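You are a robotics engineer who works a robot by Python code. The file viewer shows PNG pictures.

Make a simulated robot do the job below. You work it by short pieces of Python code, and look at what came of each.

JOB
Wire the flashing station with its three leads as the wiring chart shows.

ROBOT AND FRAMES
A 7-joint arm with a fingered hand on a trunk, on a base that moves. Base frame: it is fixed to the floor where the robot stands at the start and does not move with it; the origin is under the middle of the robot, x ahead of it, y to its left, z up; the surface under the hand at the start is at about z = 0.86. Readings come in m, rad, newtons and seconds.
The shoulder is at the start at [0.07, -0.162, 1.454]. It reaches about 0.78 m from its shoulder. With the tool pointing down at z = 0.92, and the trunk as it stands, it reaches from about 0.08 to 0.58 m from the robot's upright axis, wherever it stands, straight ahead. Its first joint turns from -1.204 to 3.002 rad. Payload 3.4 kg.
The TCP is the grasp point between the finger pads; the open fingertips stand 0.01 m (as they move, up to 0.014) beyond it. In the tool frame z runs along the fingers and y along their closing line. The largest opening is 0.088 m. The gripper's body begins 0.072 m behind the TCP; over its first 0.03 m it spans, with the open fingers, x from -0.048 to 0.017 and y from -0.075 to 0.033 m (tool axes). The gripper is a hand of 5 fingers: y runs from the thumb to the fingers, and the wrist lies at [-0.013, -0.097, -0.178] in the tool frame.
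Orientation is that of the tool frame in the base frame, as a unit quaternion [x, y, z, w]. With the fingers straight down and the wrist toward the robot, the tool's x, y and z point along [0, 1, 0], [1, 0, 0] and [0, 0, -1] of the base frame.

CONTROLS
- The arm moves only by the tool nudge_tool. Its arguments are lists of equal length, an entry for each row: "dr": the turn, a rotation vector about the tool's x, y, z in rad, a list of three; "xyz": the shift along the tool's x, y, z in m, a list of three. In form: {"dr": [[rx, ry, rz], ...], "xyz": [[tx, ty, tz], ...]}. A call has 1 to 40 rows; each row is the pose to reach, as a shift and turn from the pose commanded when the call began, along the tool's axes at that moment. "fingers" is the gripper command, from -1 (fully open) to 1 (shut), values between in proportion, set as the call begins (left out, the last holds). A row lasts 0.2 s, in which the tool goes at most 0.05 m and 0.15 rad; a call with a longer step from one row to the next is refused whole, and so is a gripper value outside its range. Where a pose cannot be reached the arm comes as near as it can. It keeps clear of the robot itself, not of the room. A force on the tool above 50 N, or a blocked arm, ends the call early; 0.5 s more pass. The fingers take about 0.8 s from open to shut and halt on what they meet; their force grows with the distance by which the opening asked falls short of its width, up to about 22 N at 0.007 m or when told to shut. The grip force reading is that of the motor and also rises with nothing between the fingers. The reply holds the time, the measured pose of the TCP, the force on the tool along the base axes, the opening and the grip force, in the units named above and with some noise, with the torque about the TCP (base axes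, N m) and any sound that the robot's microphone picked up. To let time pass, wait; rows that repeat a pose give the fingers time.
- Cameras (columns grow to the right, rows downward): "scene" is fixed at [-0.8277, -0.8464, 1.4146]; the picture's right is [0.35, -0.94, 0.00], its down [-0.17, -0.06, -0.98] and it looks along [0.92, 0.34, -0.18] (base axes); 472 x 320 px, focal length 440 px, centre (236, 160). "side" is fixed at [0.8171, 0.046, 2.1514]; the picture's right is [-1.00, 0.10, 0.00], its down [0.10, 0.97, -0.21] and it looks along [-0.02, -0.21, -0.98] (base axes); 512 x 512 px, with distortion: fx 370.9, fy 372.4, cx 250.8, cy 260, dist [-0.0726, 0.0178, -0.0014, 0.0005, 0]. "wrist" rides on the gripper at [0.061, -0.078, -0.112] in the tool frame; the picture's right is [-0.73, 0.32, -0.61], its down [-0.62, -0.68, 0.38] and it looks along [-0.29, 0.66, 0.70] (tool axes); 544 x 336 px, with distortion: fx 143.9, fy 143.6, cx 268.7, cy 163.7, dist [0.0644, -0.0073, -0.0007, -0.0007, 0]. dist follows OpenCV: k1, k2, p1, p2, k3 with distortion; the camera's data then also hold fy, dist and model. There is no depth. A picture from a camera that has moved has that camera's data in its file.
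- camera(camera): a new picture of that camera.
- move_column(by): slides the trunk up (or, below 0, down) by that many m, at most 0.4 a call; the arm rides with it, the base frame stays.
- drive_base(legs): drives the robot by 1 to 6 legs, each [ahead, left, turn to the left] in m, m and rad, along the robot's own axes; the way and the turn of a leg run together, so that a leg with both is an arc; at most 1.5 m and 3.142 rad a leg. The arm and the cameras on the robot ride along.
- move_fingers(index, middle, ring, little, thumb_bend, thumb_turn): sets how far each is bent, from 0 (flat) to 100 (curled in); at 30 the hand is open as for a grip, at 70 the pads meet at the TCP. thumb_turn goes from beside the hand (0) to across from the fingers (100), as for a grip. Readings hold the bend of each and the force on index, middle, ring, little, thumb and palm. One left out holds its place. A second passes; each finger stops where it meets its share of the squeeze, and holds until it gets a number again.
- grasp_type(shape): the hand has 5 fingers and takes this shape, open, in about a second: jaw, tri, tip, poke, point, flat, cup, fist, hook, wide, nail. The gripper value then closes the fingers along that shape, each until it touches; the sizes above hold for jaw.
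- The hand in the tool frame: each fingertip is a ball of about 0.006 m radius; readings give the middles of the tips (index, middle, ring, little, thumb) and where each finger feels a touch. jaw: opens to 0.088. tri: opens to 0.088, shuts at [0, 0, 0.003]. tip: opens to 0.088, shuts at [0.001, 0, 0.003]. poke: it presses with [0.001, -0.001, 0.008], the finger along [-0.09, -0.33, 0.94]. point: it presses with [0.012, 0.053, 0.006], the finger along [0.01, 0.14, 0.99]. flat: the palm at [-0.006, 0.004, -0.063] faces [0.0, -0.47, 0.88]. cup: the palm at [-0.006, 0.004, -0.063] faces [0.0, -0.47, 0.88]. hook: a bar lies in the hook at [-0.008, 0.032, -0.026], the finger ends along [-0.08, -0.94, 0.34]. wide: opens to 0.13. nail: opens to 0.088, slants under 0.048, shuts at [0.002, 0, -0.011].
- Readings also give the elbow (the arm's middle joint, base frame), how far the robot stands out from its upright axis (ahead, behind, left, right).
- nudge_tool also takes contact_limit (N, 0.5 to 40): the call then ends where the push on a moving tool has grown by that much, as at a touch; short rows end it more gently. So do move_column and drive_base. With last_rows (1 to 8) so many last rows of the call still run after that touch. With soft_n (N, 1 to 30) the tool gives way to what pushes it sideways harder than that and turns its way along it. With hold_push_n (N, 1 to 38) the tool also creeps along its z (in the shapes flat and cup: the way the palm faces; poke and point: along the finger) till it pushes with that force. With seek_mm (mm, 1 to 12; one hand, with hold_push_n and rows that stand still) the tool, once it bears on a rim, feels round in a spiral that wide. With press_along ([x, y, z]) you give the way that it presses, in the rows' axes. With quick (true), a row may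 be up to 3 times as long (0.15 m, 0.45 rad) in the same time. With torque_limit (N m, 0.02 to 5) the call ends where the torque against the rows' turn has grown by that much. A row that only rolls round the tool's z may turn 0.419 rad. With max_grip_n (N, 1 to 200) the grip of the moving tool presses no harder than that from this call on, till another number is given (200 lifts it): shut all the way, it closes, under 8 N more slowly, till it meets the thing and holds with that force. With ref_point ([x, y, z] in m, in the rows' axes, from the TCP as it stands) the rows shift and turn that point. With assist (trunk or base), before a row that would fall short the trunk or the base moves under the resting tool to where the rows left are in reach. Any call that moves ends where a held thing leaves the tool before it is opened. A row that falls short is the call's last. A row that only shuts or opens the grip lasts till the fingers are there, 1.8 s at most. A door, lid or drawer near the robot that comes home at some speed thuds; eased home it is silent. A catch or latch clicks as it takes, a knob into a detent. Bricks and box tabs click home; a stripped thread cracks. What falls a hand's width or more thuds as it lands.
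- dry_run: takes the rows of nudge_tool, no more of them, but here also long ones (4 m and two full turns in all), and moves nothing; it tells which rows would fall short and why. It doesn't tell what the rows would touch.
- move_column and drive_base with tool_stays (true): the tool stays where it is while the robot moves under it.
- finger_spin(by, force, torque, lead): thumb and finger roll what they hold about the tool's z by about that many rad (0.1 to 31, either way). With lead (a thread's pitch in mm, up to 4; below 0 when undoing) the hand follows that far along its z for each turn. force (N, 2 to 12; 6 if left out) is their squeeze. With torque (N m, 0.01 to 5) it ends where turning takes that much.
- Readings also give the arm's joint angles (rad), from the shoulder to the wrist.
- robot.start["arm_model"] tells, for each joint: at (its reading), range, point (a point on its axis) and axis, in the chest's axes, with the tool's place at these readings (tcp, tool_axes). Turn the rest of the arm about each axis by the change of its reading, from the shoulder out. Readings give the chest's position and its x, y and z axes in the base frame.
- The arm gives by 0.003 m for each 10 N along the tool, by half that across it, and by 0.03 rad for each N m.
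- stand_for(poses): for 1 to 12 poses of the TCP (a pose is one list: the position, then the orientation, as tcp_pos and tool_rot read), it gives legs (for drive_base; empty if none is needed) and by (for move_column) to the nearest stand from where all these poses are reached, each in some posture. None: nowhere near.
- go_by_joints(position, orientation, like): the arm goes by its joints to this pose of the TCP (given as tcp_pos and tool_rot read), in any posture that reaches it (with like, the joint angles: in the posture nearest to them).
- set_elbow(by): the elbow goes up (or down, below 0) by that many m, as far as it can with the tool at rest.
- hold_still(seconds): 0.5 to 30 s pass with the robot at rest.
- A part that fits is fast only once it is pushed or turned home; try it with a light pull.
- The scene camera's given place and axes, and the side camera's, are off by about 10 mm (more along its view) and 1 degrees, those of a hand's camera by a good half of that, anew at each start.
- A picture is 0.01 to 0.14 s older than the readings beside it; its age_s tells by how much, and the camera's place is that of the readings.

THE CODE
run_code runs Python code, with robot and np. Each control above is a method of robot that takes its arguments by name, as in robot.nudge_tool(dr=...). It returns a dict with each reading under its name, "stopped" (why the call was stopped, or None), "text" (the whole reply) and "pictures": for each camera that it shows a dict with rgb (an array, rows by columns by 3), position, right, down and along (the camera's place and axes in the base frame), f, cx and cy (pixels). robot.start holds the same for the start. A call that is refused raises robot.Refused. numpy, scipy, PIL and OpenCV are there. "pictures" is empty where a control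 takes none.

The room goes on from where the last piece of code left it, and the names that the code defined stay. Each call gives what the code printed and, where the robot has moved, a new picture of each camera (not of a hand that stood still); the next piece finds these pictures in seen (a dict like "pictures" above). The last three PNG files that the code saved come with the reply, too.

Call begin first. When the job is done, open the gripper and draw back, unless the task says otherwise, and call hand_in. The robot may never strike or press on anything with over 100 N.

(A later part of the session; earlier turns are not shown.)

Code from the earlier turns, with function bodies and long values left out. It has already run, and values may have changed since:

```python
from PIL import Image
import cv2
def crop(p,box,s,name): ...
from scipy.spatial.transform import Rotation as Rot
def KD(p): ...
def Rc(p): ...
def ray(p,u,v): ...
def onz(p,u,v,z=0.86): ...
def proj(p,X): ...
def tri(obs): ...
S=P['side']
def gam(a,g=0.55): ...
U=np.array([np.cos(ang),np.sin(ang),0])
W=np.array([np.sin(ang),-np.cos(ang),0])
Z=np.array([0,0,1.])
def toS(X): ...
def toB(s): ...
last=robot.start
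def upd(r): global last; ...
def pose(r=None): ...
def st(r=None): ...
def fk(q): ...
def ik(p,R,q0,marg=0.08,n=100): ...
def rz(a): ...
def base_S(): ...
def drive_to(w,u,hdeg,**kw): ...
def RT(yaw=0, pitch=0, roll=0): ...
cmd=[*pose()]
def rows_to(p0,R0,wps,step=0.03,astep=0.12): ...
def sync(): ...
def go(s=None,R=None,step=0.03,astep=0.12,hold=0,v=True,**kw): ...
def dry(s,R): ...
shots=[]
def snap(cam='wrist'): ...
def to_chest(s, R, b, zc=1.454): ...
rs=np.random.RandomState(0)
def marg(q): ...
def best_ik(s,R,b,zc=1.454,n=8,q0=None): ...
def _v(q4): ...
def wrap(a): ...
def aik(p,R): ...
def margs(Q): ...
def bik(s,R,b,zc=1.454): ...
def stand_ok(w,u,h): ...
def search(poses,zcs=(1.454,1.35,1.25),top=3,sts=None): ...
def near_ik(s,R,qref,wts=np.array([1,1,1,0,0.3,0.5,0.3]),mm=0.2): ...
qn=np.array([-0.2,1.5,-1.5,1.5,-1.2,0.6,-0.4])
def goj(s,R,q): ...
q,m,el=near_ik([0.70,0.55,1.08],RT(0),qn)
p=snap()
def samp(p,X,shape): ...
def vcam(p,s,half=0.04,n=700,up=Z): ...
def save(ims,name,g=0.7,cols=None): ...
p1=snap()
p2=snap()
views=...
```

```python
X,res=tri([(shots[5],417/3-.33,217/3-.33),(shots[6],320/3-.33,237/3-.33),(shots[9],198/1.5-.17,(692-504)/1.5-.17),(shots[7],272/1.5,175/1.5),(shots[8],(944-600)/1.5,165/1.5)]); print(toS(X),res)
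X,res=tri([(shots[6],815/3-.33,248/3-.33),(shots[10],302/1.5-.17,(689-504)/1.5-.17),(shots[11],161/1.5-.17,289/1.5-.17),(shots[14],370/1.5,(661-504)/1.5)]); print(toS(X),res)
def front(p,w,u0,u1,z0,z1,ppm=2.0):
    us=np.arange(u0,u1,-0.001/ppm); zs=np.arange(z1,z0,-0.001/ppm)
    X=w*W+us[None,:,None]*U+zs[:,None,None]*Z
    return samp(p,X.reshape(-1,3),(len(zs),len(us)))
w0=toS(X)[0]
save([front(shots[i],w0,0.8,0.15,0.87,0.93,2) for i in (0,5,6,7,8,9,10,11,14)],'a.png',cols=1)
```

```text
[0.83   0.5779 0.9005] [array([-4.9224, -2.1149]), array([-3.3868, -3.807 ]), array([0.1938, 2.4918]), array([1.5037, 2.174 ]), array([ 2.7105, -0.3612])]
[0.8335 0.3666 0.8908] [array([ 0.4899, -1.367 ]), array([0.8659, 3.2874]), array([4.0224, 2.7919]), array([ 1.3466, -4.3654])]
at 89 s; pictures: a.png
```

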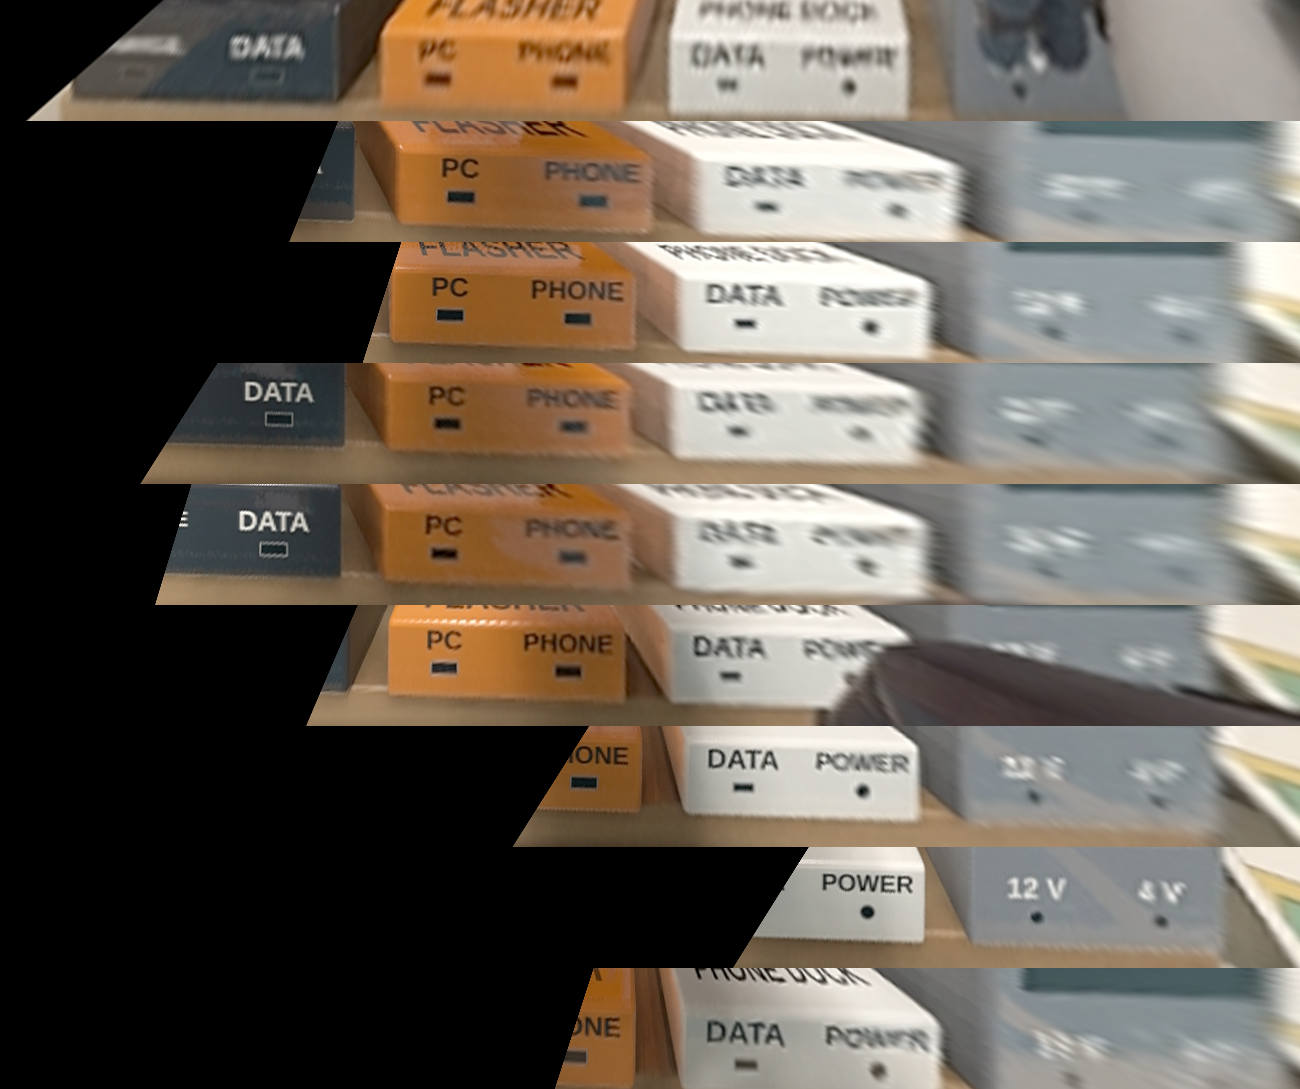

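```python
from scipy.optimize import least_squares
from scipy import ndimage as ndi
rowsI=(0,5,6,7,8,9,10,11,14)
man={0:{'PC':(438,78),'PH':(564,81),'DD':(728,85),'DP':(850,87),'12':(1021,89)},
5:{'PC':(461,197),'PH':(594,201),'DD':(768,206),'DP':(898,209)},
6:{'PC':(450,315),'PH':(578,319),'DD':(745,323),'DP':(871,327),'12':(1053,332)},
7:{'CD':(279,419),'PC':(447,423),'PH':(573,427),'DD':(738,431)},
8:{'CD':(273.5,549),'PC':(444,553),'PH':(573,557),'DD':(741,562)},
9:{'PC':(444,667),'PH':(568,671),'DD':(731,676)},
10:{'PH':(584,782),'DD':(744,787),'DP':(863,791),'12':(1035,797),'4':(1159,801)},
11:{'DP':(867,912),'12':(1036,917),'4':(1161,921)},
14:{'DD':(746,1064),'DP':(878,1071)}}
H=121
obs=[] # (shot, name, u, v, weight)
def refine(p,s,half=(0.011,0.0055)):
    # centroid of the dark blob in the rectified front
    im=front(p,s[0],s[1]+half[0],s[1]-half[0],s[2]-half[1],s[2]+half[1],4).astype(float).mean(2)
    bg=np.median(np.r_[im[-3:].ravel(),im[:,:3].ravel(),im[:,-3:].ravel()]); d=bg-im
    lab,n=ndi.label(d>0.45*d[8:-8,8:-8].max()); l=lab[im.shape[0]//2,im.shape[1]//2]
    if l==0: return None
    cy,cx=ndi.center_of_mass(lab==l)
    return np.array([s[0],s[1]+half[0]-cx/4000,s[2]+half[1]-cy/4000])
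for k,i in enumerate(rowsI):
    for n,(x,y) in man[i].items():
        s=np.array([w0,0.8-x/2000,0.93-(y-k*H)/2000])
        s2=refine(shots[i],s) if n!='CD' else None
        if s2 is not None and np.linalg.norm(s2-s)<0.0015: s=s2
        else: print('manual',i,n)
        obs.append((i,n,*proj(shots[i],toB(s))[0],1.0))
# nominal camera in the tool frame
cp0=np.mean([p['tR'].T@(p['position']-p['tp']) for p in shots],0); cR0=Rot.from_matrix([p['tR'].T@Rc(p) for p in shots]).mean().as_matrix()
print(cp0,np.std([p['tR'].T@(p['position']-p['tp']) for p in shots],0),np.std([Rot.from_matrix(cR0.T@p['tR'].T@Rc(p)).as_rotvec() for p in shots],0))
def corr(p,c):
    q=dict(p); R=Rc(p); q['position']=np.array(p['position'])+p['tR']@c[:3]; R=R@Rot.from_rotvec(c[3:6]).as_matrix()
    q['right'],q['down'],q['along']=R.T; return q
sift=cv2.SIFT_create(contrastThreshold=0.02)
def feats(p):
    g=cv2.resize(cv2.cvtColor(gam(p['rgb']),cv2.COLOR_RGB2GRAY),None,fx=2,fy=2,interpolation=cv2.INTER_CUBIC)
    m=np.full(g.shape,255,np.uint8); cv2.fillPoly(m,[2*np.array([[220,250],[260,140],[310,120],[390,140],[430,115],[544,110],[544,336],[360,336],[330,250],[300,215]])],0)
    k,d=sift.detectAndCompute(g,m); return np.array([a.pt for a in k])/2-0.5,d
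ids=[0,4,5,6,7,8,9,10,11,14]
F={i:feats(shots[i]) for i in ids}
pairs=[]
for a in ids:
    for b in ids:
        if b<=a: continue
        for m,n in cv2.BFMatcher().knnMatch(F[a][1],F[b][1],k=2):
            if m.distance<0.7*n.distance: pairs.append((a,b,F[a][0][m.queryIdx],F[b][0][m.trainIdx]))
def camray(p,uv):
    K,D=KD(p); x=cv2.undistortPointsIter(np.array([[uv]],float),K,D,None,None,(3,100,1e-9))[0,0]; v=np.r_[x,1]; return v/np.linalg.norm(v)
PA=np.array([a for a,b,_,_ in pairs]);PB=np.array([b for a,b,_,_ in pairs])
RA=np.array([camray(shots[a],x) for a,b,x,y in pairs]);RB=np.array([camray(shots[b],y) for a,b,x,y in pairs])
print(len(pairs))
names=['CD','PC','PH','DD','DP','12','4']
def resid(x,perpose=False):
    C={i:corr(shots[i],x[:6]) for i in ids}
    Rs=np.zeros((len(shots),3,3));Ps=np.zeros((len(shots),3))
    for i in ids: Rs[i]=Rc(C[i]);Ps[i]=C[i]['position']
    da=np.einsum('nij,nj->ni',Rs[PA],RA);db=np.einsum('nij,nj->ni',Rs[PB],RB);t=Ps[PB]-Ps[PA];t/=np.linalg.norm(t,axis=1)[:,None]
    e=np.einsum('ni,ni->n',np.cross(da,db),t)/np.sqrt((np.cross(da,t)**2).sum(1)+(np.cross(db,t)**2).sum(1))*144
    r=[(proj(C[i],toB(x[6+3*names.index(n):9+3*names.index(n)]))[0]-[u,v])*2 for i,n,u,v,w in obs]
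    return np.r_[np.ravel(r),e,x[:3]/0.01,x[3:6]/0.02]
x0=np.r_[np.zeros(6),np.ravel([[0.83,u,0.9] for u in (0.66,0.58,0.515,0.43,0.37,0.28,0.22)])]
sol=least_squares(resid,x0,loss='cauchy',f_scale=1.0,x_scale=0.001)
print(sol.x[:6]);print(sol.x[6:].reshape(-1,3)); r=resid(sol.x); no=2*len(obs)
print('socket px rms',np.sqrt(np.mean(r[:no]**2))/2,'epi med',np.median(np.abs(r[no:-6])))
print((r[:no]/2).round(1))
```

```text
manual 7 CD
manual 8 CD
[ 0.0603 -0.0761 -0.1116] [0.0016 0.001  0.001 ] [0.0013 0.0021 0.0012]
5693
[-0.0054 -0.0069 -0.0117  0.006   0.0054  0.0003]
[[0.8316 0.6636 0.9027]
 [0.8283 0.5774 0.9047]
 [0.8271 0.5137 0.9047]
 [0.8251 0.4327 0.9052]
 [0.8258 0.3719 0.9043]
 [0.8249 0.2866 0.9036]
 [0.8245 0.2247 0.9026]]
socket px rms 0.7436006101672994 epi med 0.15341451482626764
[-0.8 -0.7 -0.7 -0.6 -0.8 -0.5 -0.4 -0.4  0.   0.  -2.4  0.1 -1.1  0.  -0.5  0.1 -1.1 -0.2  1.4 -1.3  0.9 -0.9  0.9 -0.5  0.3 -0.9  0.  -0.6 -0.1
 -0.2  0.  -0.1  0.2 -0.   0.2 -0.1 -0.1  0.2 -0.6  0.1 -0.4  0.1 -0.2  0.1  0.1  0.  -0.1  0.  -0.1  0.1  3.7 -0.   1.1  1.1  0.1  0.4 -0.   0.2
  0.   0.   0.2  0.   0.1  0.  -0.  -0.   0.1 -0.5 -0.1 -1.4]
at 89 s; pictures: none, as the robot has not moved
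```

```python
for i,p in enumerate(shots): print(i,(p['tR'].T@(p['position']-p['tp'])*1000).round(1),(Rot.from_matrix(cR0.T@p['tR'].T@Rc(p)).as_rotvec()*1000).round(1),p['age_s'],toS(p['tp']))
corr_given=corr
def corr_tcp(p,c):
    q=dict(p); q['position']=p['tp']+p['tR']@(cp0+c[:3]); R=p['tR']@cR0@Rot.from_rotvec(c[3:6]).as_matrix()
    q['right'],q['down'],q['along']=R.T; return q
corr=corr_tcp
sol2=least_squares(resid,x0,loss='cauchy',f_scale=1.0,x_scale=0.001)
print(sol2.x[:6]);print(sol2.x[6:].reshape(-1,3)); r=resid(sol2.x)
print('socket px rms',np.sqrt(np.mean(r[:no]**2))/2,'epi med',np.median(np.abs(r[no:-6])),sol.cost,sol2.cost)
for k in range(5):
    r=robot.camera(camera='wrist');p=r['pictures']['wrist'];print(r['tcp_pos'],r['tool_rot'],p['position'],p['along'],r['joint angles'])
```

```text
0 [  57.3  -76.8 -111.1] [ 1.5 -0.5  0.8] 0.041 [0.622 0.349 1.08 ]
1 [  58.4  -76.8 -112.8] [-1.5  1.7 -0.3] 0.034 [0.6212 0.3514 1.0797]
2 [  58.4  -76.8 -112.8] [-1.5  1.7 -0.3] 0.046 [0.6212 0.3514 1.0797]
3 [  58.4  -76.8 -112.8] [-1.5  1.7 -0.2] 0.031 [0.6212 0.3514 1.0797]
4 [  62.6  -74.6 -110.3] [ 2.4 -3.4 -1. ] 0.028 [0.6998 0.5498 1.0816]
5 [  61.   -73.7 -112.3] [ 2.7 -2.5  1.4] 0.035 [0.6778 0.6023 0.9111]
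6 [  62.3  -77.1 -109.3] [1.1 4.  1.1] 0.045 [0.6989 0.5204 0.8999]
7 [  62.   -77.  -111.1] [ 0.6  2.  -0.6] 0.045 [0.7001 0.6211 0.9099]
8 [  59.6  -75.5 -112. ] [-0.8 -1.   1.8] 0.036 [0.7203 0.5814 0.915 ]
9 [  59.6  -75.5 -110.9] [-0.3 -0.2  1.4] 0.053 [0.7415 0.4803 0.9176]
10 [  60.9  -76.5 -112. ] [-0.2  0.  -0.2] 0.047 [0.7203 0.4222 0.9108]
11 [  62.   -75.5 -111.6] [-0.8 -0.1  0.7] 0.051 [0.7168 0.3146 0.913 ]
12 [  61.2  -76.  -110.8] [ 0.4  1.1 -3. ] 0.03 [0.717  0.3116 0.9122]
13 [  60.   -76.  -111.9] [-1.1 -0.4 -1.3] 0.039 [0.7189 0.3123 0.9133]
14 [  60.   -77.6 -112.6] [-0.9 -4.2 -0.3] 0.05 [0.7289 0.3988 0.9151]
[-0.0054 -0.0105 -0.0131  0.013   0.005   0.0058]
[[0.8234 0.6681 0.9127]
 [0.8266 0.5804 0.908 ]
 [0.8259 0.5169 0.908 ]
 [0.8248 0.4345 0.9077]
 [0.8237 0.3752 0.9078]
 [0.822  0.2918 0.9085]
 [0.8225 0.2295 0.9067]]
socket px rms 0.4622332575816919 epi med 0.2260766620442142 3720.4476385991866 3778.398466787847
Traceback (most recent call last):
  File "code16", line 12, in <module>
    r=robot.camera(camera='wrist');p=r['pictures']['wrist'];print(r['tcp_pos'],r['tool_rot'],p['position'],p['along'],r['joint angles'])
                                                                  ~^^^^^^^^^^^
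KeyError: 'tcp_pos'
at 91 s; pictures: none, as the robot has not moved
```

```python
corr=corr_given
for k in range(5):
    r=robot.camera(camera='wrist');p=r['pictures']['wrist']; r2=robot.hold_still(seconds=0.5)
    print(r2['tcp_pos'],r2['tool_rot'],p['position'],p['along'],r2['joint angles'],r2['contact_force'])
print(r['text'],r.keys()); upd(r2)
r=go(hold=1); p=r['pictures']; print(p.keys())
if 'wrist' in p:
    p=p['wrist']; tp,tR=pose(); print(tR.T@(p['position']-tp))
p=robot.start['pictures']['wrist']; tp,tR=pose(robot.start); print(tR.T@(p['position']-tp), tR.T@Rc(p),cR0)
```

```text
[0.7723, -0.3061, 0.9151] [0.978, -0.168, -0.072, -0.098] [ 0.8671 -0.2776  1.0269] [-0.5688 -0.3632 -0.738 ] [0.044, 1.765, -1.899, 1.824, -2.386, 0.288, 0.145] [-0.3, 0.5, -1.4]
[0.7723, -0.3061, 0.9151] [0.978, -0.168, -0.072, -0.098] [ 0.8671 -0.2776  1.0269] [-0.5688 -0.3632 -0.738 ] [0.044, 1.765, -1.899, 1.824, -2.386, 0.288, 0.145] [0.5, 0.5, 0.2]
[0.7723, -0.3061, 0.9151] [0.978, -0.168, -0.072, -0.098] [ 0.8671 -0.2776  1.0269] [-0.5688 -0.3632 -0.738 ] [0.044, 1.765, -1.899, 1.824, -2.386, 0.288, 0.145] [-0.1, 0.0, 0.2]
[0.7723, -0.3061, 0.9151] [0.978, -0.168, -0.072, -0.098] [ 0.8671 -0.2776  1.0269] [-0.5688 -0.3632 -0.738 ] [0.044, 1.765, -1.899, 1.824, -2.386, 0.288, 0.145] [0.1, 0.3, 1.3]
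[0.7723, -0.3061, 0.9151] [0.978, -0.168, -0.072, -0.098] [ 0.8671 -0.2776  1.0269] [-0.5688 -0.3632 -0.738 ] [0.044, 1.765, -1.899, 1.824, -2.386, 0.288, 0.145] [0.8, 0.3, 0.1]
taken dict_keys(['stopped', 'text', 'taken', 'pictures'])
t 100.9 stop None S [0.7288 0.3987 0.9151] F [0.3 0.2 0.6] open 0.0821 grip 0.1 q [ 0.04  1.76 -1.9   1.82 -2.39  0.29  0.14]
dict_keys([])
[ 0.0591 -0.079  -0.1128] [[-0.7268 -0.6237 -0.2877]
 [ 0.3233 -0.6802  0.6578]
 [-0.606   0.3851  0.6961]] [[-0.7256 -0.6237 -0.2907]
 [ 0.323  -0.6818  0.6564]
 [-0.6076  0.3824  0.6962]]
at 101 s; pictures: scene, wrist, side
```

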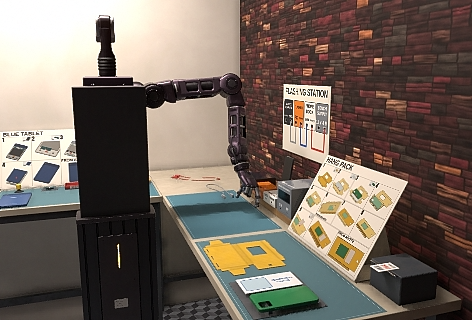

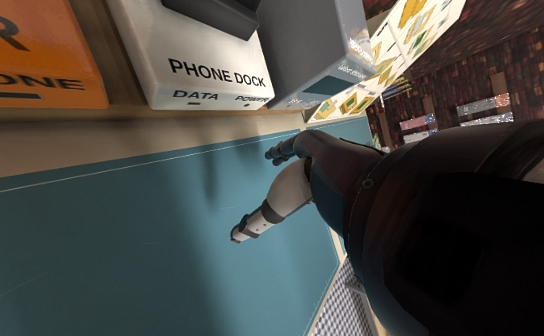

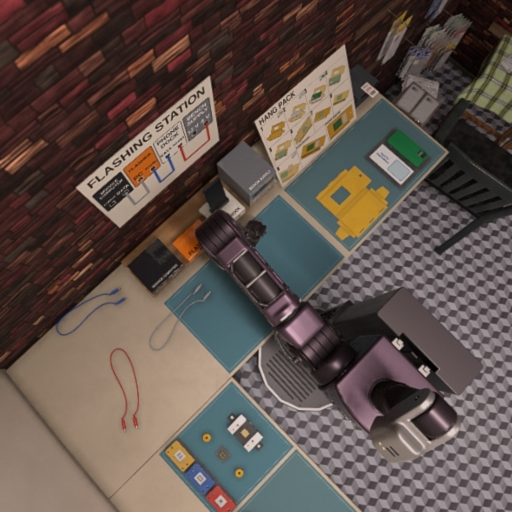

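```python
r=resid(sol.x); e=r[no:-6]; keep=np.where(np.abs(e)<1.2)[0]; keep=rs.choice(keep,1500,replace=False)
PA,PB,RA,RB=PA[keep],PB[keep],RA[keep],RB[keep]
def resid2(x):
    dp=x[27:].reshape(-1,6)
    C={i:corr(shots[i],x[:6]+dp[k]) for k,i in enumerate(ids)}
    Rs=np.zeros((len(shots),3,3));Ps=np.zeros((len(shots),3))
    for i in ids: Rs[i]=Rc(C[i]);Ps[i]=C[i]['position']
    da=np.einsum('nij,nj->ni',Rs[PA],RA);db=np.einsum('nij,nj->ni',Rs[PB],RB);t=Ps[PB]-Ps[PA];t/=np.linalg.norm(t,axis=1)[:,None]
    e=np.einsum('ni,ni->n',np.cross(da,db),t)/np.sqrt((np.cross(da,t)**2).sum(1)+(np.cross(db,t)**2).sum(1))*144
    r=[(proj(C[i],toB(x[6+3*names.index(n):9+3*names.index(n)]))[0]-[u,v])/0.2 for i,n,u,v,w in obs]
    e=e/0.3; e=np.sign(e)*np.sqrt(np.log1p(e*e))
    return np.r_[np.ravel(r),e,x[:3]/0.007,x[3:6]/0.012,(dp/np.array([.001]*3+[.002]*3)).ravel()]
sol3=least_squares(resid2,np.r_[sol.x,np.zeros(6*len(ids))],x_scale=0.001,max_nfev=30)
print(sol3.x[:6]);print(sol3.x[6:27].reshape(-1,3)); r=resid2(sol3.x); print('rms',np.sqrt(np.mean(r[:no]**2))*.2)
dp=sol3.x[27:].reshape(-1,6)
for k,i in enumerate(ids):
    p=shots[i]; print(i,(dp[k]*1000).round(1),((cp0-p['tR'].T@(p['position']-p['tp']))*1000).round(1),(-Rot.from_matrix(cR0.T@p['tR'].T@Rc(p)).as_rotvec()*1000).round(1))
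cov=np.linalg.inv(sol3.jac.T@sol3.jac); print(np.sqrt(np.diag(cov))[:9])
def toolcam(c):
    R=cR0@Rot.from_rotvec(c[3:6]).as_matrix(); p=shots[0]
    return dict(position=cp0+c[:3],right=R[:,0],down=R[:,1],along=R[:,2],f=p['f'],fy=p['fy'],cx=p['cx'],cy=p['cy'],dist=p['dist'])
ims=[]
for i in (6,2):
    p=shots[i]; im=cv2.resize(gam(p['rgb'][140:260,215:305],0.5),None,fx=8,fy=8,interpolation=cv2.INTER_CUBIC)
    for c,col in ((np.zeros(6),(255,0,0)),(sol3.x[:6],(0,255,0))):
        T=toolcam(c)
        for t in np.array(p['tips'])[[0,1,4]]:
            uv=proj(T,t)[0]; cv2.circle(im,tuple(((uv-[215,140]+0.5)*8).astype(int)),int(8*144*0.006/np.linalg.norm(t-T['position'])),col,1)
    ims.append(im)
save(ims,'a.png',g=1)
```

```text
[-0.0055 -0.0065 -0.0121  0.008   0.0045  0.0016]
[[0.8276 0.6641 0.9083]
 [0.8282 0.5771 0.9061]
 [0.8273 0.5134 0.9059]
 [0.826  0.4319 0.9059]
 [0.825  0.3722 0.906 ]
 [0.8235 0.2887 0.9062]
 [0.8235 0.2269 0.9046]]
rms 0.05455409742865761
0 [ 0.4 -0.4 -0.3  0.3 -1.  -0.1] [ 2.9  0.6 -0.5] [-1.5  0.5 -0.8]
4 [-0.8 -0.3  0.3 -0.4  1.3 -0.4] [-2.3 -1.5 -1.3] [-2.4  3.4  1. ]
5 [ 0.9 -1.2  0.2 -0.5  1.4  0.2] [-0.8 -2.4  0.7] [-2.7  2.5 -1.4]
6 [-0.4  0.8 -1.1  1.2 -0.2  1. ] [-2.1  0.9 -2.4] [-1.1 -4.  -1.1]
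7 [ 0.2  0.8  0.1 -0.5 -1.7  0.1] [-1.8  0.8 -0.5] [-0.6 -2.   0.6]
8 [-0.1 -0.2 -0.1 -0.5 -0.3 -0.8] [ 0.7 -0.7  0.4] [ 0.8  1.  -1.8]
9 [-0.1 -0.1 -0.2  0.6  0.4  0.1] [ 0.6 -0.6 -0.7] [ 0.3  0.2 -1.4]
10 [-0.4  0.2  0.4 -0.4  0.5 -0.7] [-0.7  0.4  0.4] [ 0.2 -0.   0.2]
11 [-0.1 -0.5  0.6  0.2 -0.5 -0.7] [-1.7 -0.7 -0. ] [ 0.8  0.1 -0.7]
14 [ 0.2  1.  -0.2  0.3  0.3  1.3] [0.3 1.4 0.9] [0.9 4.2 0.3]
[0.0009 0.001  0.002  0.0018 0.0019 0.0026 0.0019 0.0012 0.0028]
at 101 s; pictures: a.png
```

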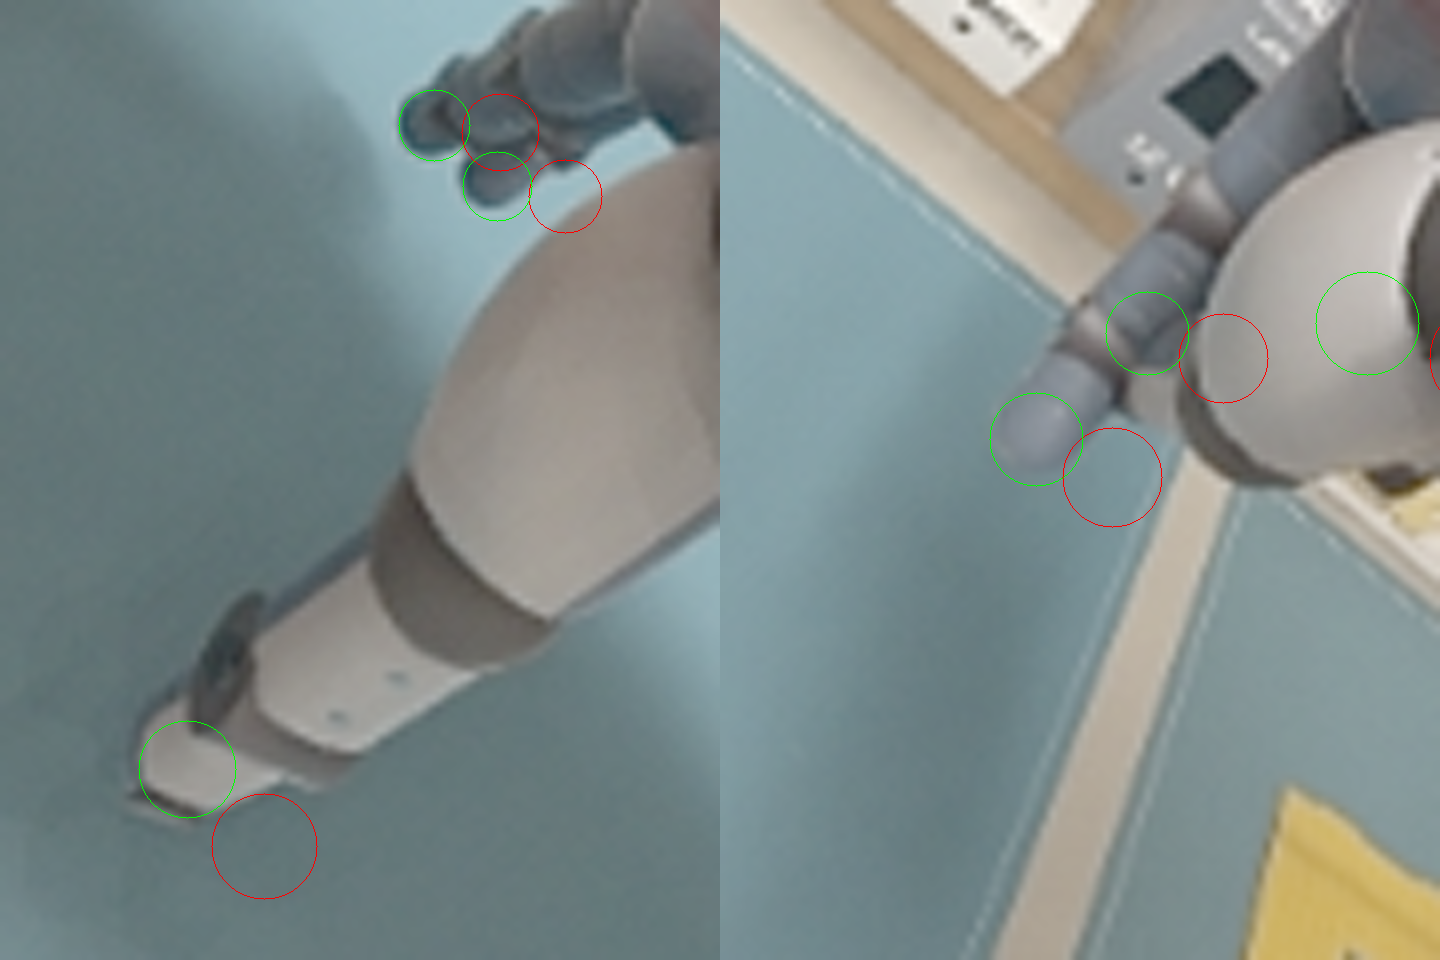

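```python
CAL=sol3.x[:6].copy()
SK={'CD':[0.829,0.664,0.906],'PC':[0.828,0.577,0.906],'PH':[0.8272,0.5134,0.906],'DD':[0.826,0.432,0.906],'DP':[0.8252,0.372,0.906],'4':[0.8235,0.227,0.906]}
TC=toolcam(CAL)
cpN=np.array([0.0606,-0.0770,-0.1118])
def fix(p):
    a=corr_given(p,CAL); b=corr_tcp(p,CAL); q=dict(a)
    q['position']=0.6*a['position']+0.4*b['position']
    R=Rot.from_matrix([Rc(a),Rc(b)]).mean(weights=[0.75,0.25]).as_matrix(); q['right'],q['down'],q['along']=R.T; q['raw']=p; return q
shots=[fix(p) for p in shots]
def snap(cam='wrist',n=1):
    ps=[robot.camera(camera=cam)['pictures'][cam] for i in range(n)]
    p=dict(ps[-1]); p['rgb']=np.mean([a['rgb'] for a in ps],0).round().astype(np.uint8)
    if cam!='wrist': return p
    p['tp'],p['tR']=pose(); p['tips']=last.get('fingertips'); p['cmd']=(cmd[0].copy(),cmd[1].copy()); p=fix(p); shots.append(p); print('shot',len(shots)-1); return p
class Off(Exception): pass
def gos(s=None,R=None,**kw):
    p=cmd[0] if s is None else toB(s); R=cmd[1] if R is None else R
    dr,xyz=rows_to(cmd[0],cmd[1],[(p,R)],0.04,0.14)
    t=robot.dry_run(dr=dr,xyz=xyz)['text']
    if not t.startswith('every row is in reach'): raise Off(t)
    r=go(s,R,**kw)
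    if np.linalg.norm(cmd[0]-p)>0.001: raise Off('short')
    return r
gos([0.70,0.55,0.93],RT(0,0))
gos([0.62,0.60,0.90],RT(20,0),hold=1); p1=snap(n=3)
gos([0.76,0.58,0.90],RT(-10,0),hold=1); p2=snap(n=3)
g=[0.725,0.65,0.868]
save([vcam(p,g,0.04,600) for p in (shots[0],p1,p2,shots[8])],'a.png',cols=2)
```

```text
t 105.3 stop None S [0.696  0.5509 0.9272] F [ 0.5 -0.5  1.2] open 0.0821 grip 0.0 q [ 0.14  1.74 -1.34  1.94 -1.69  1.03  0.22]
t 108.1 stop None S [0.6189 0.5991 0.9006] F [-0.1 -0.2 -1.1] open 0.0821 grip 0.0 q [ 0.18  1.48 -1.25  2.13 -2.06  1.37  0.43]
shot 15
t 111.9 stop None S [0.7574 0.5806 0.8982] F [-0.   0.9 -0.4] open 0.0821 grip 0.0 q [ 0.15  1.59 -1.24  1.5  -1.43  1.12 -0.03]
shot 16
at 114 s; pictures: scene, wrist, side, a.png
```

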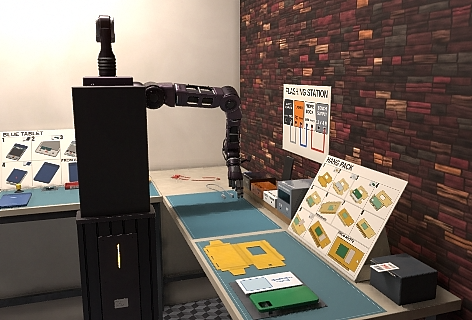

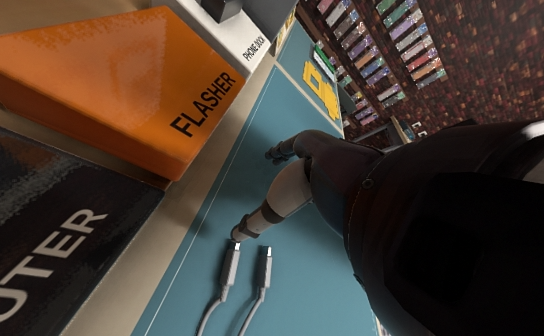

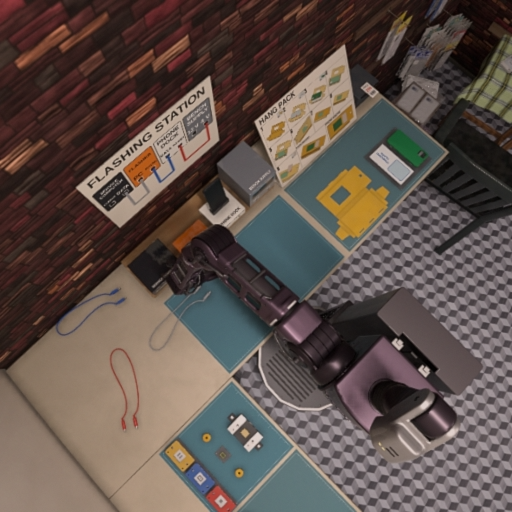

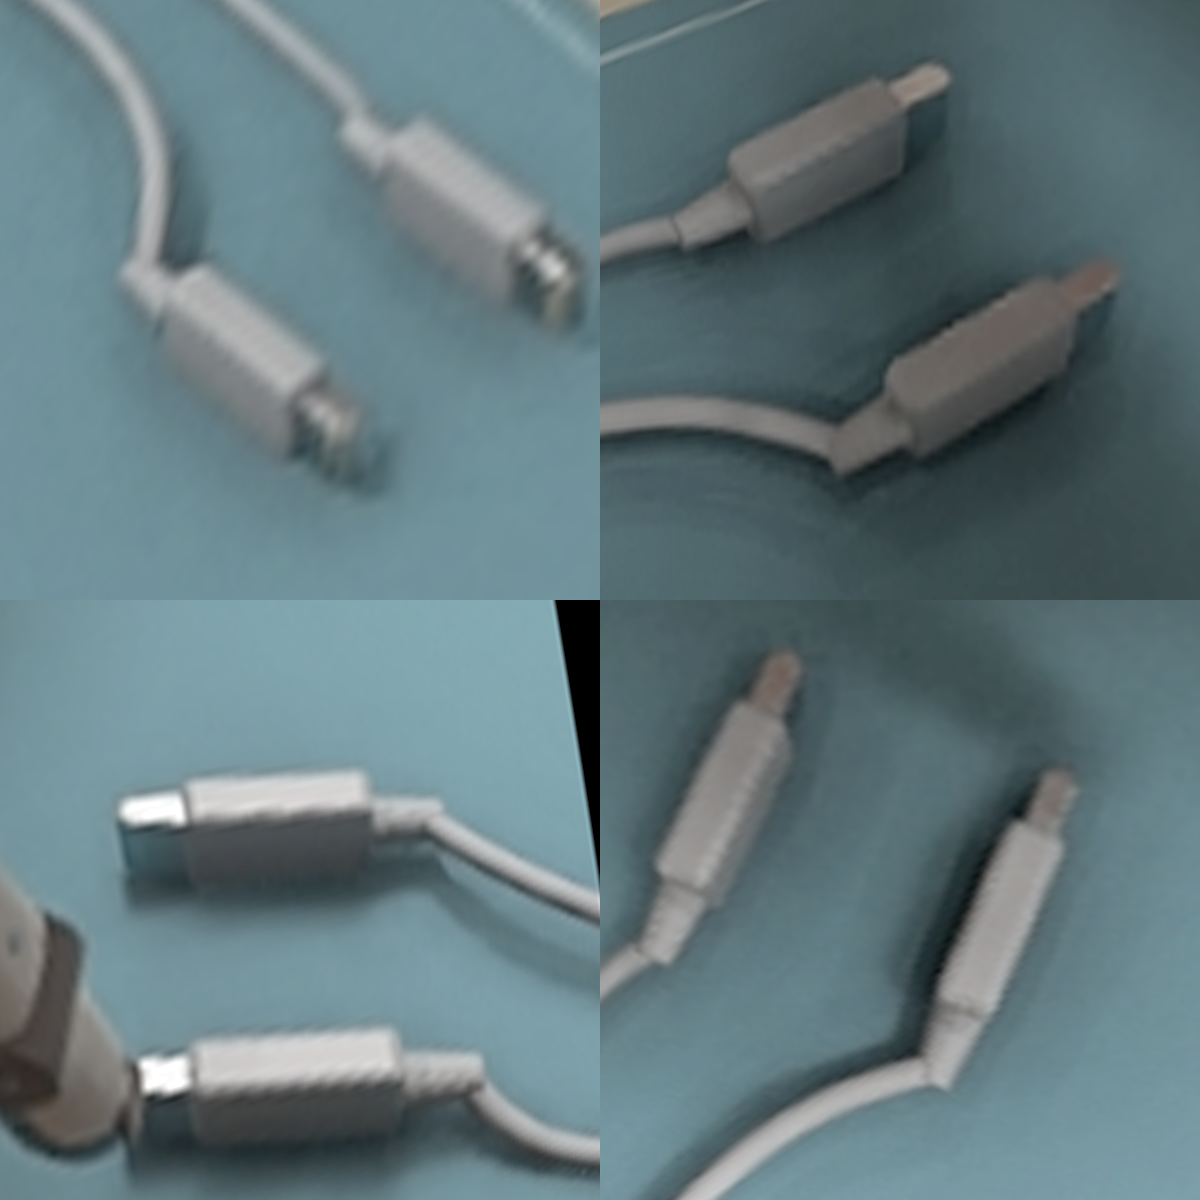

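```python
V=[vcam(p,g,0.04,600) for p in (shots[0],p1,p2,shots[8])]
def T2(*o):
    X,r=tri(list(o)); print(toS(X),np.round(r,1).tolist()); return toS(X)
# far plug (G1), near plug (G2): relief end, tip top
T2((V[1],78,232),(V[2],480,472),(V[3],55,352),(V[0],350,130))
T2((V[1],238,452),(V[2],440,214),(V[3],340,472),(V[0],133,272))
T2((V[1],345,72),(V[3],185,55),(V[0],568,265))
T2((V[1],512,268),(V[2],122,208),(V[3],460,175),(V[0],352,412))
# mat corners
print('side vs wrist',toS(onz(S,197.5,289,0.875)),toS(onz(S,207,296,0.875)))
gos([0.74,0.60,1.02],RT(0,0))
for s,R in [([0.80,0.85,1.02],RT(60)),([0.87,0.85,0.94],RT(80)),([0.87,0.85,0.94],RT(110)),([0.6,1.1,0.92],RT(146)),([0.95,0.865,0.87],RT(75)),([0.73,0.65,0.87],RT(-80,25))]:
    print(bik(s,R,base_S(),last['chest position'][2]),near_ik(s,R,np.array(last['joint angles']))[:2])
```

```text
[0.7499 0.672  0.8677] [[-4.2, -1.7], [-5.8, 0.2], [0.2, 1.5], [-2.1, 0.7]]
[0.7097 0.6679 0.8677] [[-5.8, -0.9], [-9.4, -1.9], [-4.1, 2.3], [-3.8, 1.2]]
[0.7533 0.6288 0.8742] [[-8.3, -4.0], [7.0, -1.0], [-0.2, 3.4]]
[0.7142 0.6257 0.8739] [[-8.9, -4.9], [-1.2, -2.2], [1.6, -3.3], [-5.2, 6.4]]
side vs wrist [0.7405 0.6642 0.875 ] [0.6996 0.6578 0.875 ]
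t 117.6 stop None S [0.7368 0.599  1.0188] F [ 1.   0.6 -0.2] open 0.0821 grip 0.0 q [ 0.19  1.93 -1.13  1.92 -1.46  1.24  0.  ]
(np.float64(0.5365250320907924), array([ 1.5368,  0.1351,  2.0035,  1.3997, -2.1394, -0.6303,  0.8676])) (array([ 1.0299,  0.0826,  1.3413,  1.3997,  1.7426,  1.2141, -2.4189]), np.float64(0.1996687347232453))
(np.float64(0.6845287368931651), array([ 1.0828,  0.3149,  1.7396,  1.0345, -1.4075, -0.721 ,  0.3951])) (array([ 0.6698,  1.2249, -1.0801,  1.0345, -2.3407,  1.1367, -1.3691]), np.float64(0.2770427297673179))
(np.float64(0.7357184398926759), array([ 0.8621,  1.3864, -1.5307,  1.1764,  0.8672, -0.678 ,  1.5374])) (array([ 0.4325,  1.3572, -0.9591,  1.1764, -2.3342,  0.7555, -1.7105]), np.float64(0.5281498998477727))
(np.float64(0.6085969296933579), array([ 1.2548,  0.6946, -1.9127,  0.9586,  0.8993, -0.6714,  1.376 ])) (array([ 0.9233,  0.6837, -1.1445,  0.9586, -2.5485,  0.8775, -2.0812]), np.float64(0.3138003334595152))
Traceback (most recent call last):
  File "code20", line 14, in <module>
    print(bik(s,R,base_S(),last['chest position'][2]),near_ik(s,R,np.array(last['joint angles']))[:2])
                                                      ~~~~~~~^^^^^^^^^^^^^^^^^^^^^^^^^^^^^^^^^^^^
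  File "code11", line 5, in near_ik
    c=(((Q-qref)*wts)**2).sum(1)+100*np.maximum(0,mm-m); i=c.argmin(); return Q[i],m[i],el[i]
                                                           ~~~~~~~~^^
ValueError: attempt to get argmin of an empty sequence
at 118 s; pictures: scene, wrist, side
```

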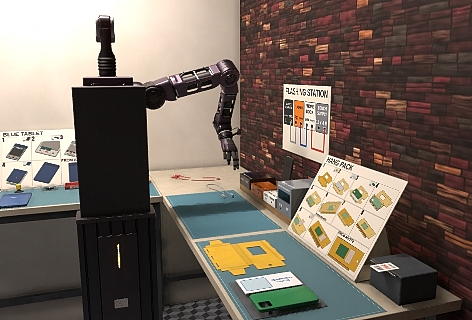

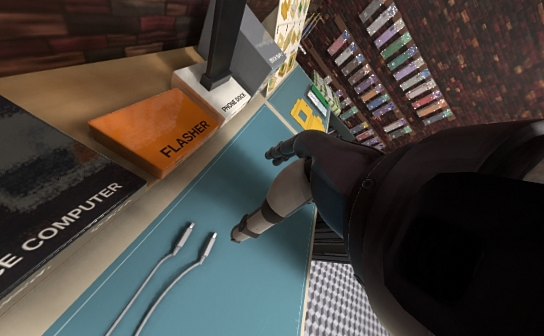

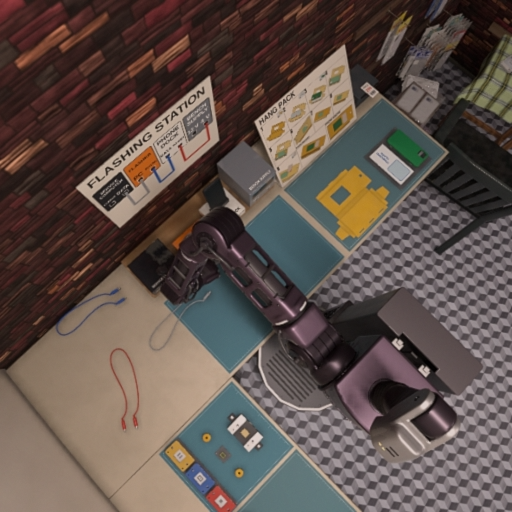

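```python
gos([0.76,0.70,1.02],RT(70)); gos([0.84,0.85,1.0],RT(105)); p1=snap(n=2)
gos([0.88,0.85,0.93],RT(105),hold=1); p2=snap(n=2)
b=[0.945,0.86,0.866]
save([vcam(p,b,0.05,700) for p in (p1,p2)],'a.png')
```

```text
t 123.0 stop None S [0.7564 0.6988 1.0184] F [-0.3 -0.1 -0.3] open 0.0821 grip 0.1 q [-0.14  1.95 -0.8   2.1  -2.2   1.11 -0.45]
t 125.7 stop None S [0.8388 0.8497 0.9997] F [-0.2  0.1 -0.3] open 0.0821 grip 0.0 q [-0.11  1.43 -0.24  1.5  -2.4   1.09 -1.61]
shot 17
t 128.7 stop None S [0.8775 0.8517 0.9287] F [ 0.9  0.4 -0.4] open 0.0821 grip 0.0 q [ 0.13  1.17 -0.35  1.12 -2.52  0.93 -1.86]
shot 18
at 130 s; pictures: scene, wrist, side, a.png
```

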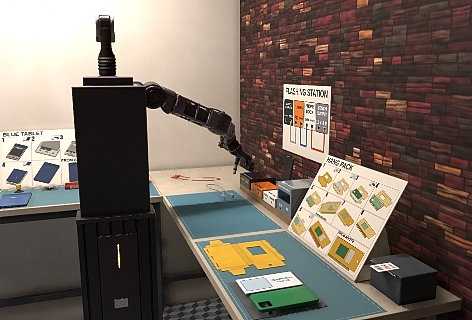

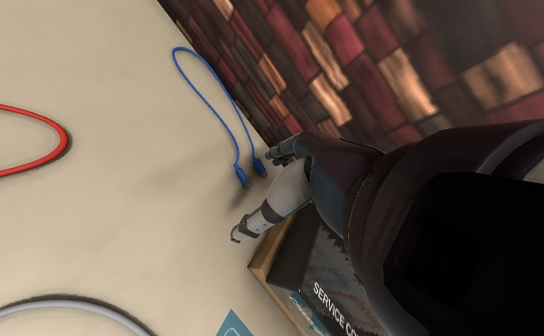

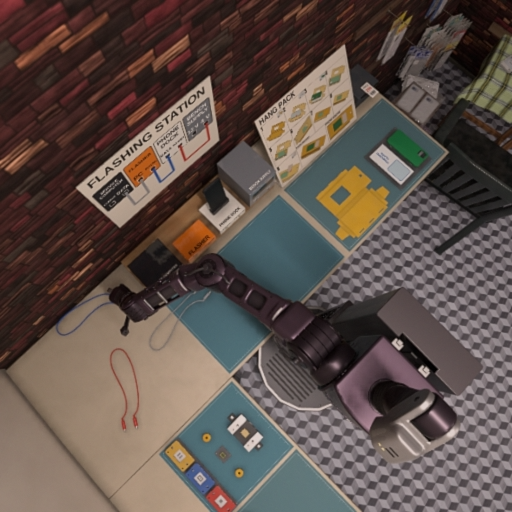

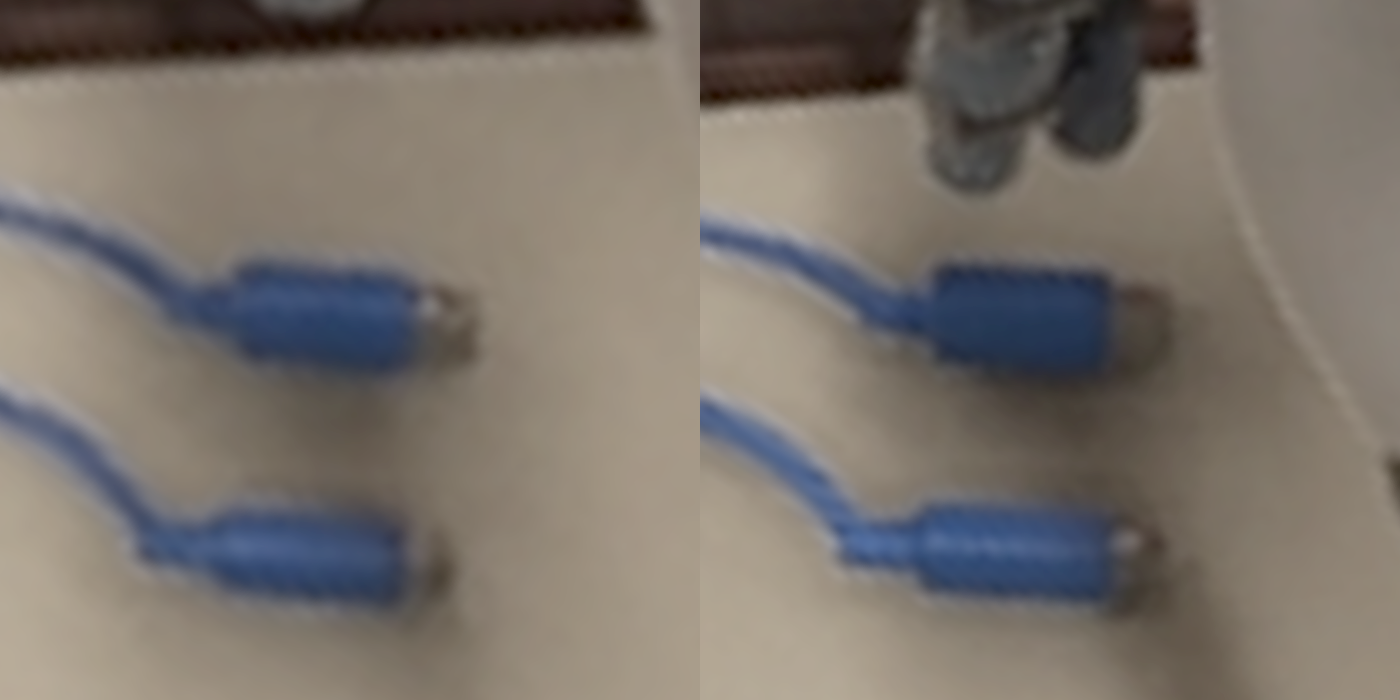

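```python
V=[vcam(p,b,0.05,700) for p in (p1,p2)]
gos([0.91,0.83,0.99],RT(140,0),hold=1); p3=snap(n=2)
gos([0.75,0.98,0.99],RT(140,0),hold=1); p4=snap(n=2)
gos([0.63,1.09,0.92],RT(146,0),hold=1); p5=snap(n=2)
rr=[0.605,1.11,0.865]
save([vcam(p3,b,0.05,700),vcam(p4,b,0.05,700),vcam(p4,rr,0.05,700),vcam(p5,rr,0.05,700)],'a.png',cols=2)
```

```text
t 134.6 stop None S [0.9067 0.8315 0.9893] F [-0.2  0.1 -0.1] open 0.0821 grip 0.0 q [-0.22  1.46 -0.25  1.07 -1.6   0.48 -2.9 ]
shot 19
t 139.0 stop None S [0.7468 0.9823 0.9909] F [-0.1  0.2 -0.3] open 0.0821 grip 0.2 q [ 0.42  1.08 -0.44  1.38 -2.47  1.04 -2.32]
shot 20
OFF 0.0063 0.008 None []
t 142.7 stop None S [0.6237 1.09   0.9202] F [0.7 1.  0.8] open 0.0821 grip 0.1 q [ 0.73  0.64 -0.68  0.99 -2.72  0.96 -2.33]
Traceback (most recent call last):
  File "code22", line 5, in <module>
    gos([0.63,1.09,0.92],RT(146,0),hold=1); p5=snap(n=2)
    ~~~^^^^^^^^^^^^^^^^^^^^^^^^^^^^^^^^^^^
  File "code19", line 23, in gos
    if np.linalg.norm(cmd[0]-p)>0.001: raise Off('short')
                                       ^^^^^^^^^^^^^^^^^^
Off: short
at 143 s; pictures: scene, wrist, side
```

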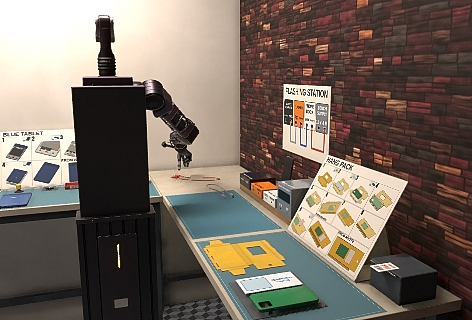

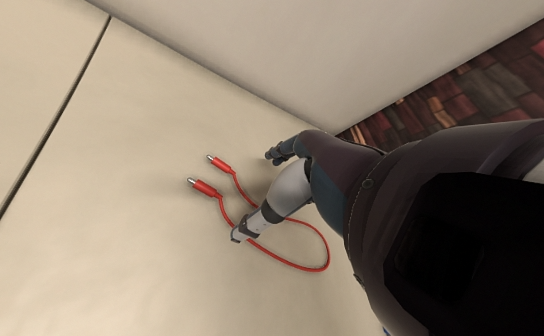

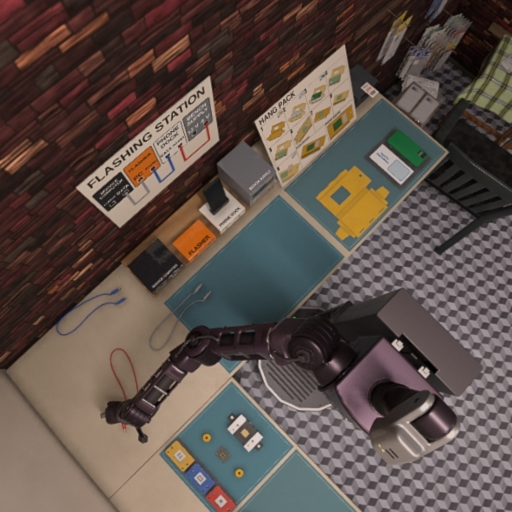

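```python
def blend(g=0.5,gr=0.4):
    pm,Rm=pose(); cmd[0]=cmd[0]+g*(pm-cmd[0]); cmd[1]=cmd[1]@Rot.from_rotvec(gr*Rot.from_matrix(cmd[1].T@Rm).as_rotvec()).as_matrix()
def gos(s=None,R=None,bl=True,**kw):
    p=cmd[0] if s is None else toB(s); R=cmd[1] if R is None else R
    dr,xyz=rows_to(cmd[0],cmd[1],[(p,R)],0.04,0.14)
    t=robot.dry_run(dr=dr,xyz=xyz)['text']
    if not t.startswith('every row is in reach'): raise Off(t)
    r=go(s,R,**kw)
    if np.linalg.norm(cmd[0]-p)>0.01 or r['stopped']: raise Off('short')
    if bl: blend()
    return r
p5=snap(n=2)
rr=[0.605,1.11,0.865]
V2=[vcam(p3,b,0.05,700),vcam(p4,b,0.05,700),vcam(p4,rr,0.05,700),vcam(p5,rr,0.05,700)]
save(V2,'a.png',cols=2)
```

```text
shot 21
at 146 s; pictures: a.png
```

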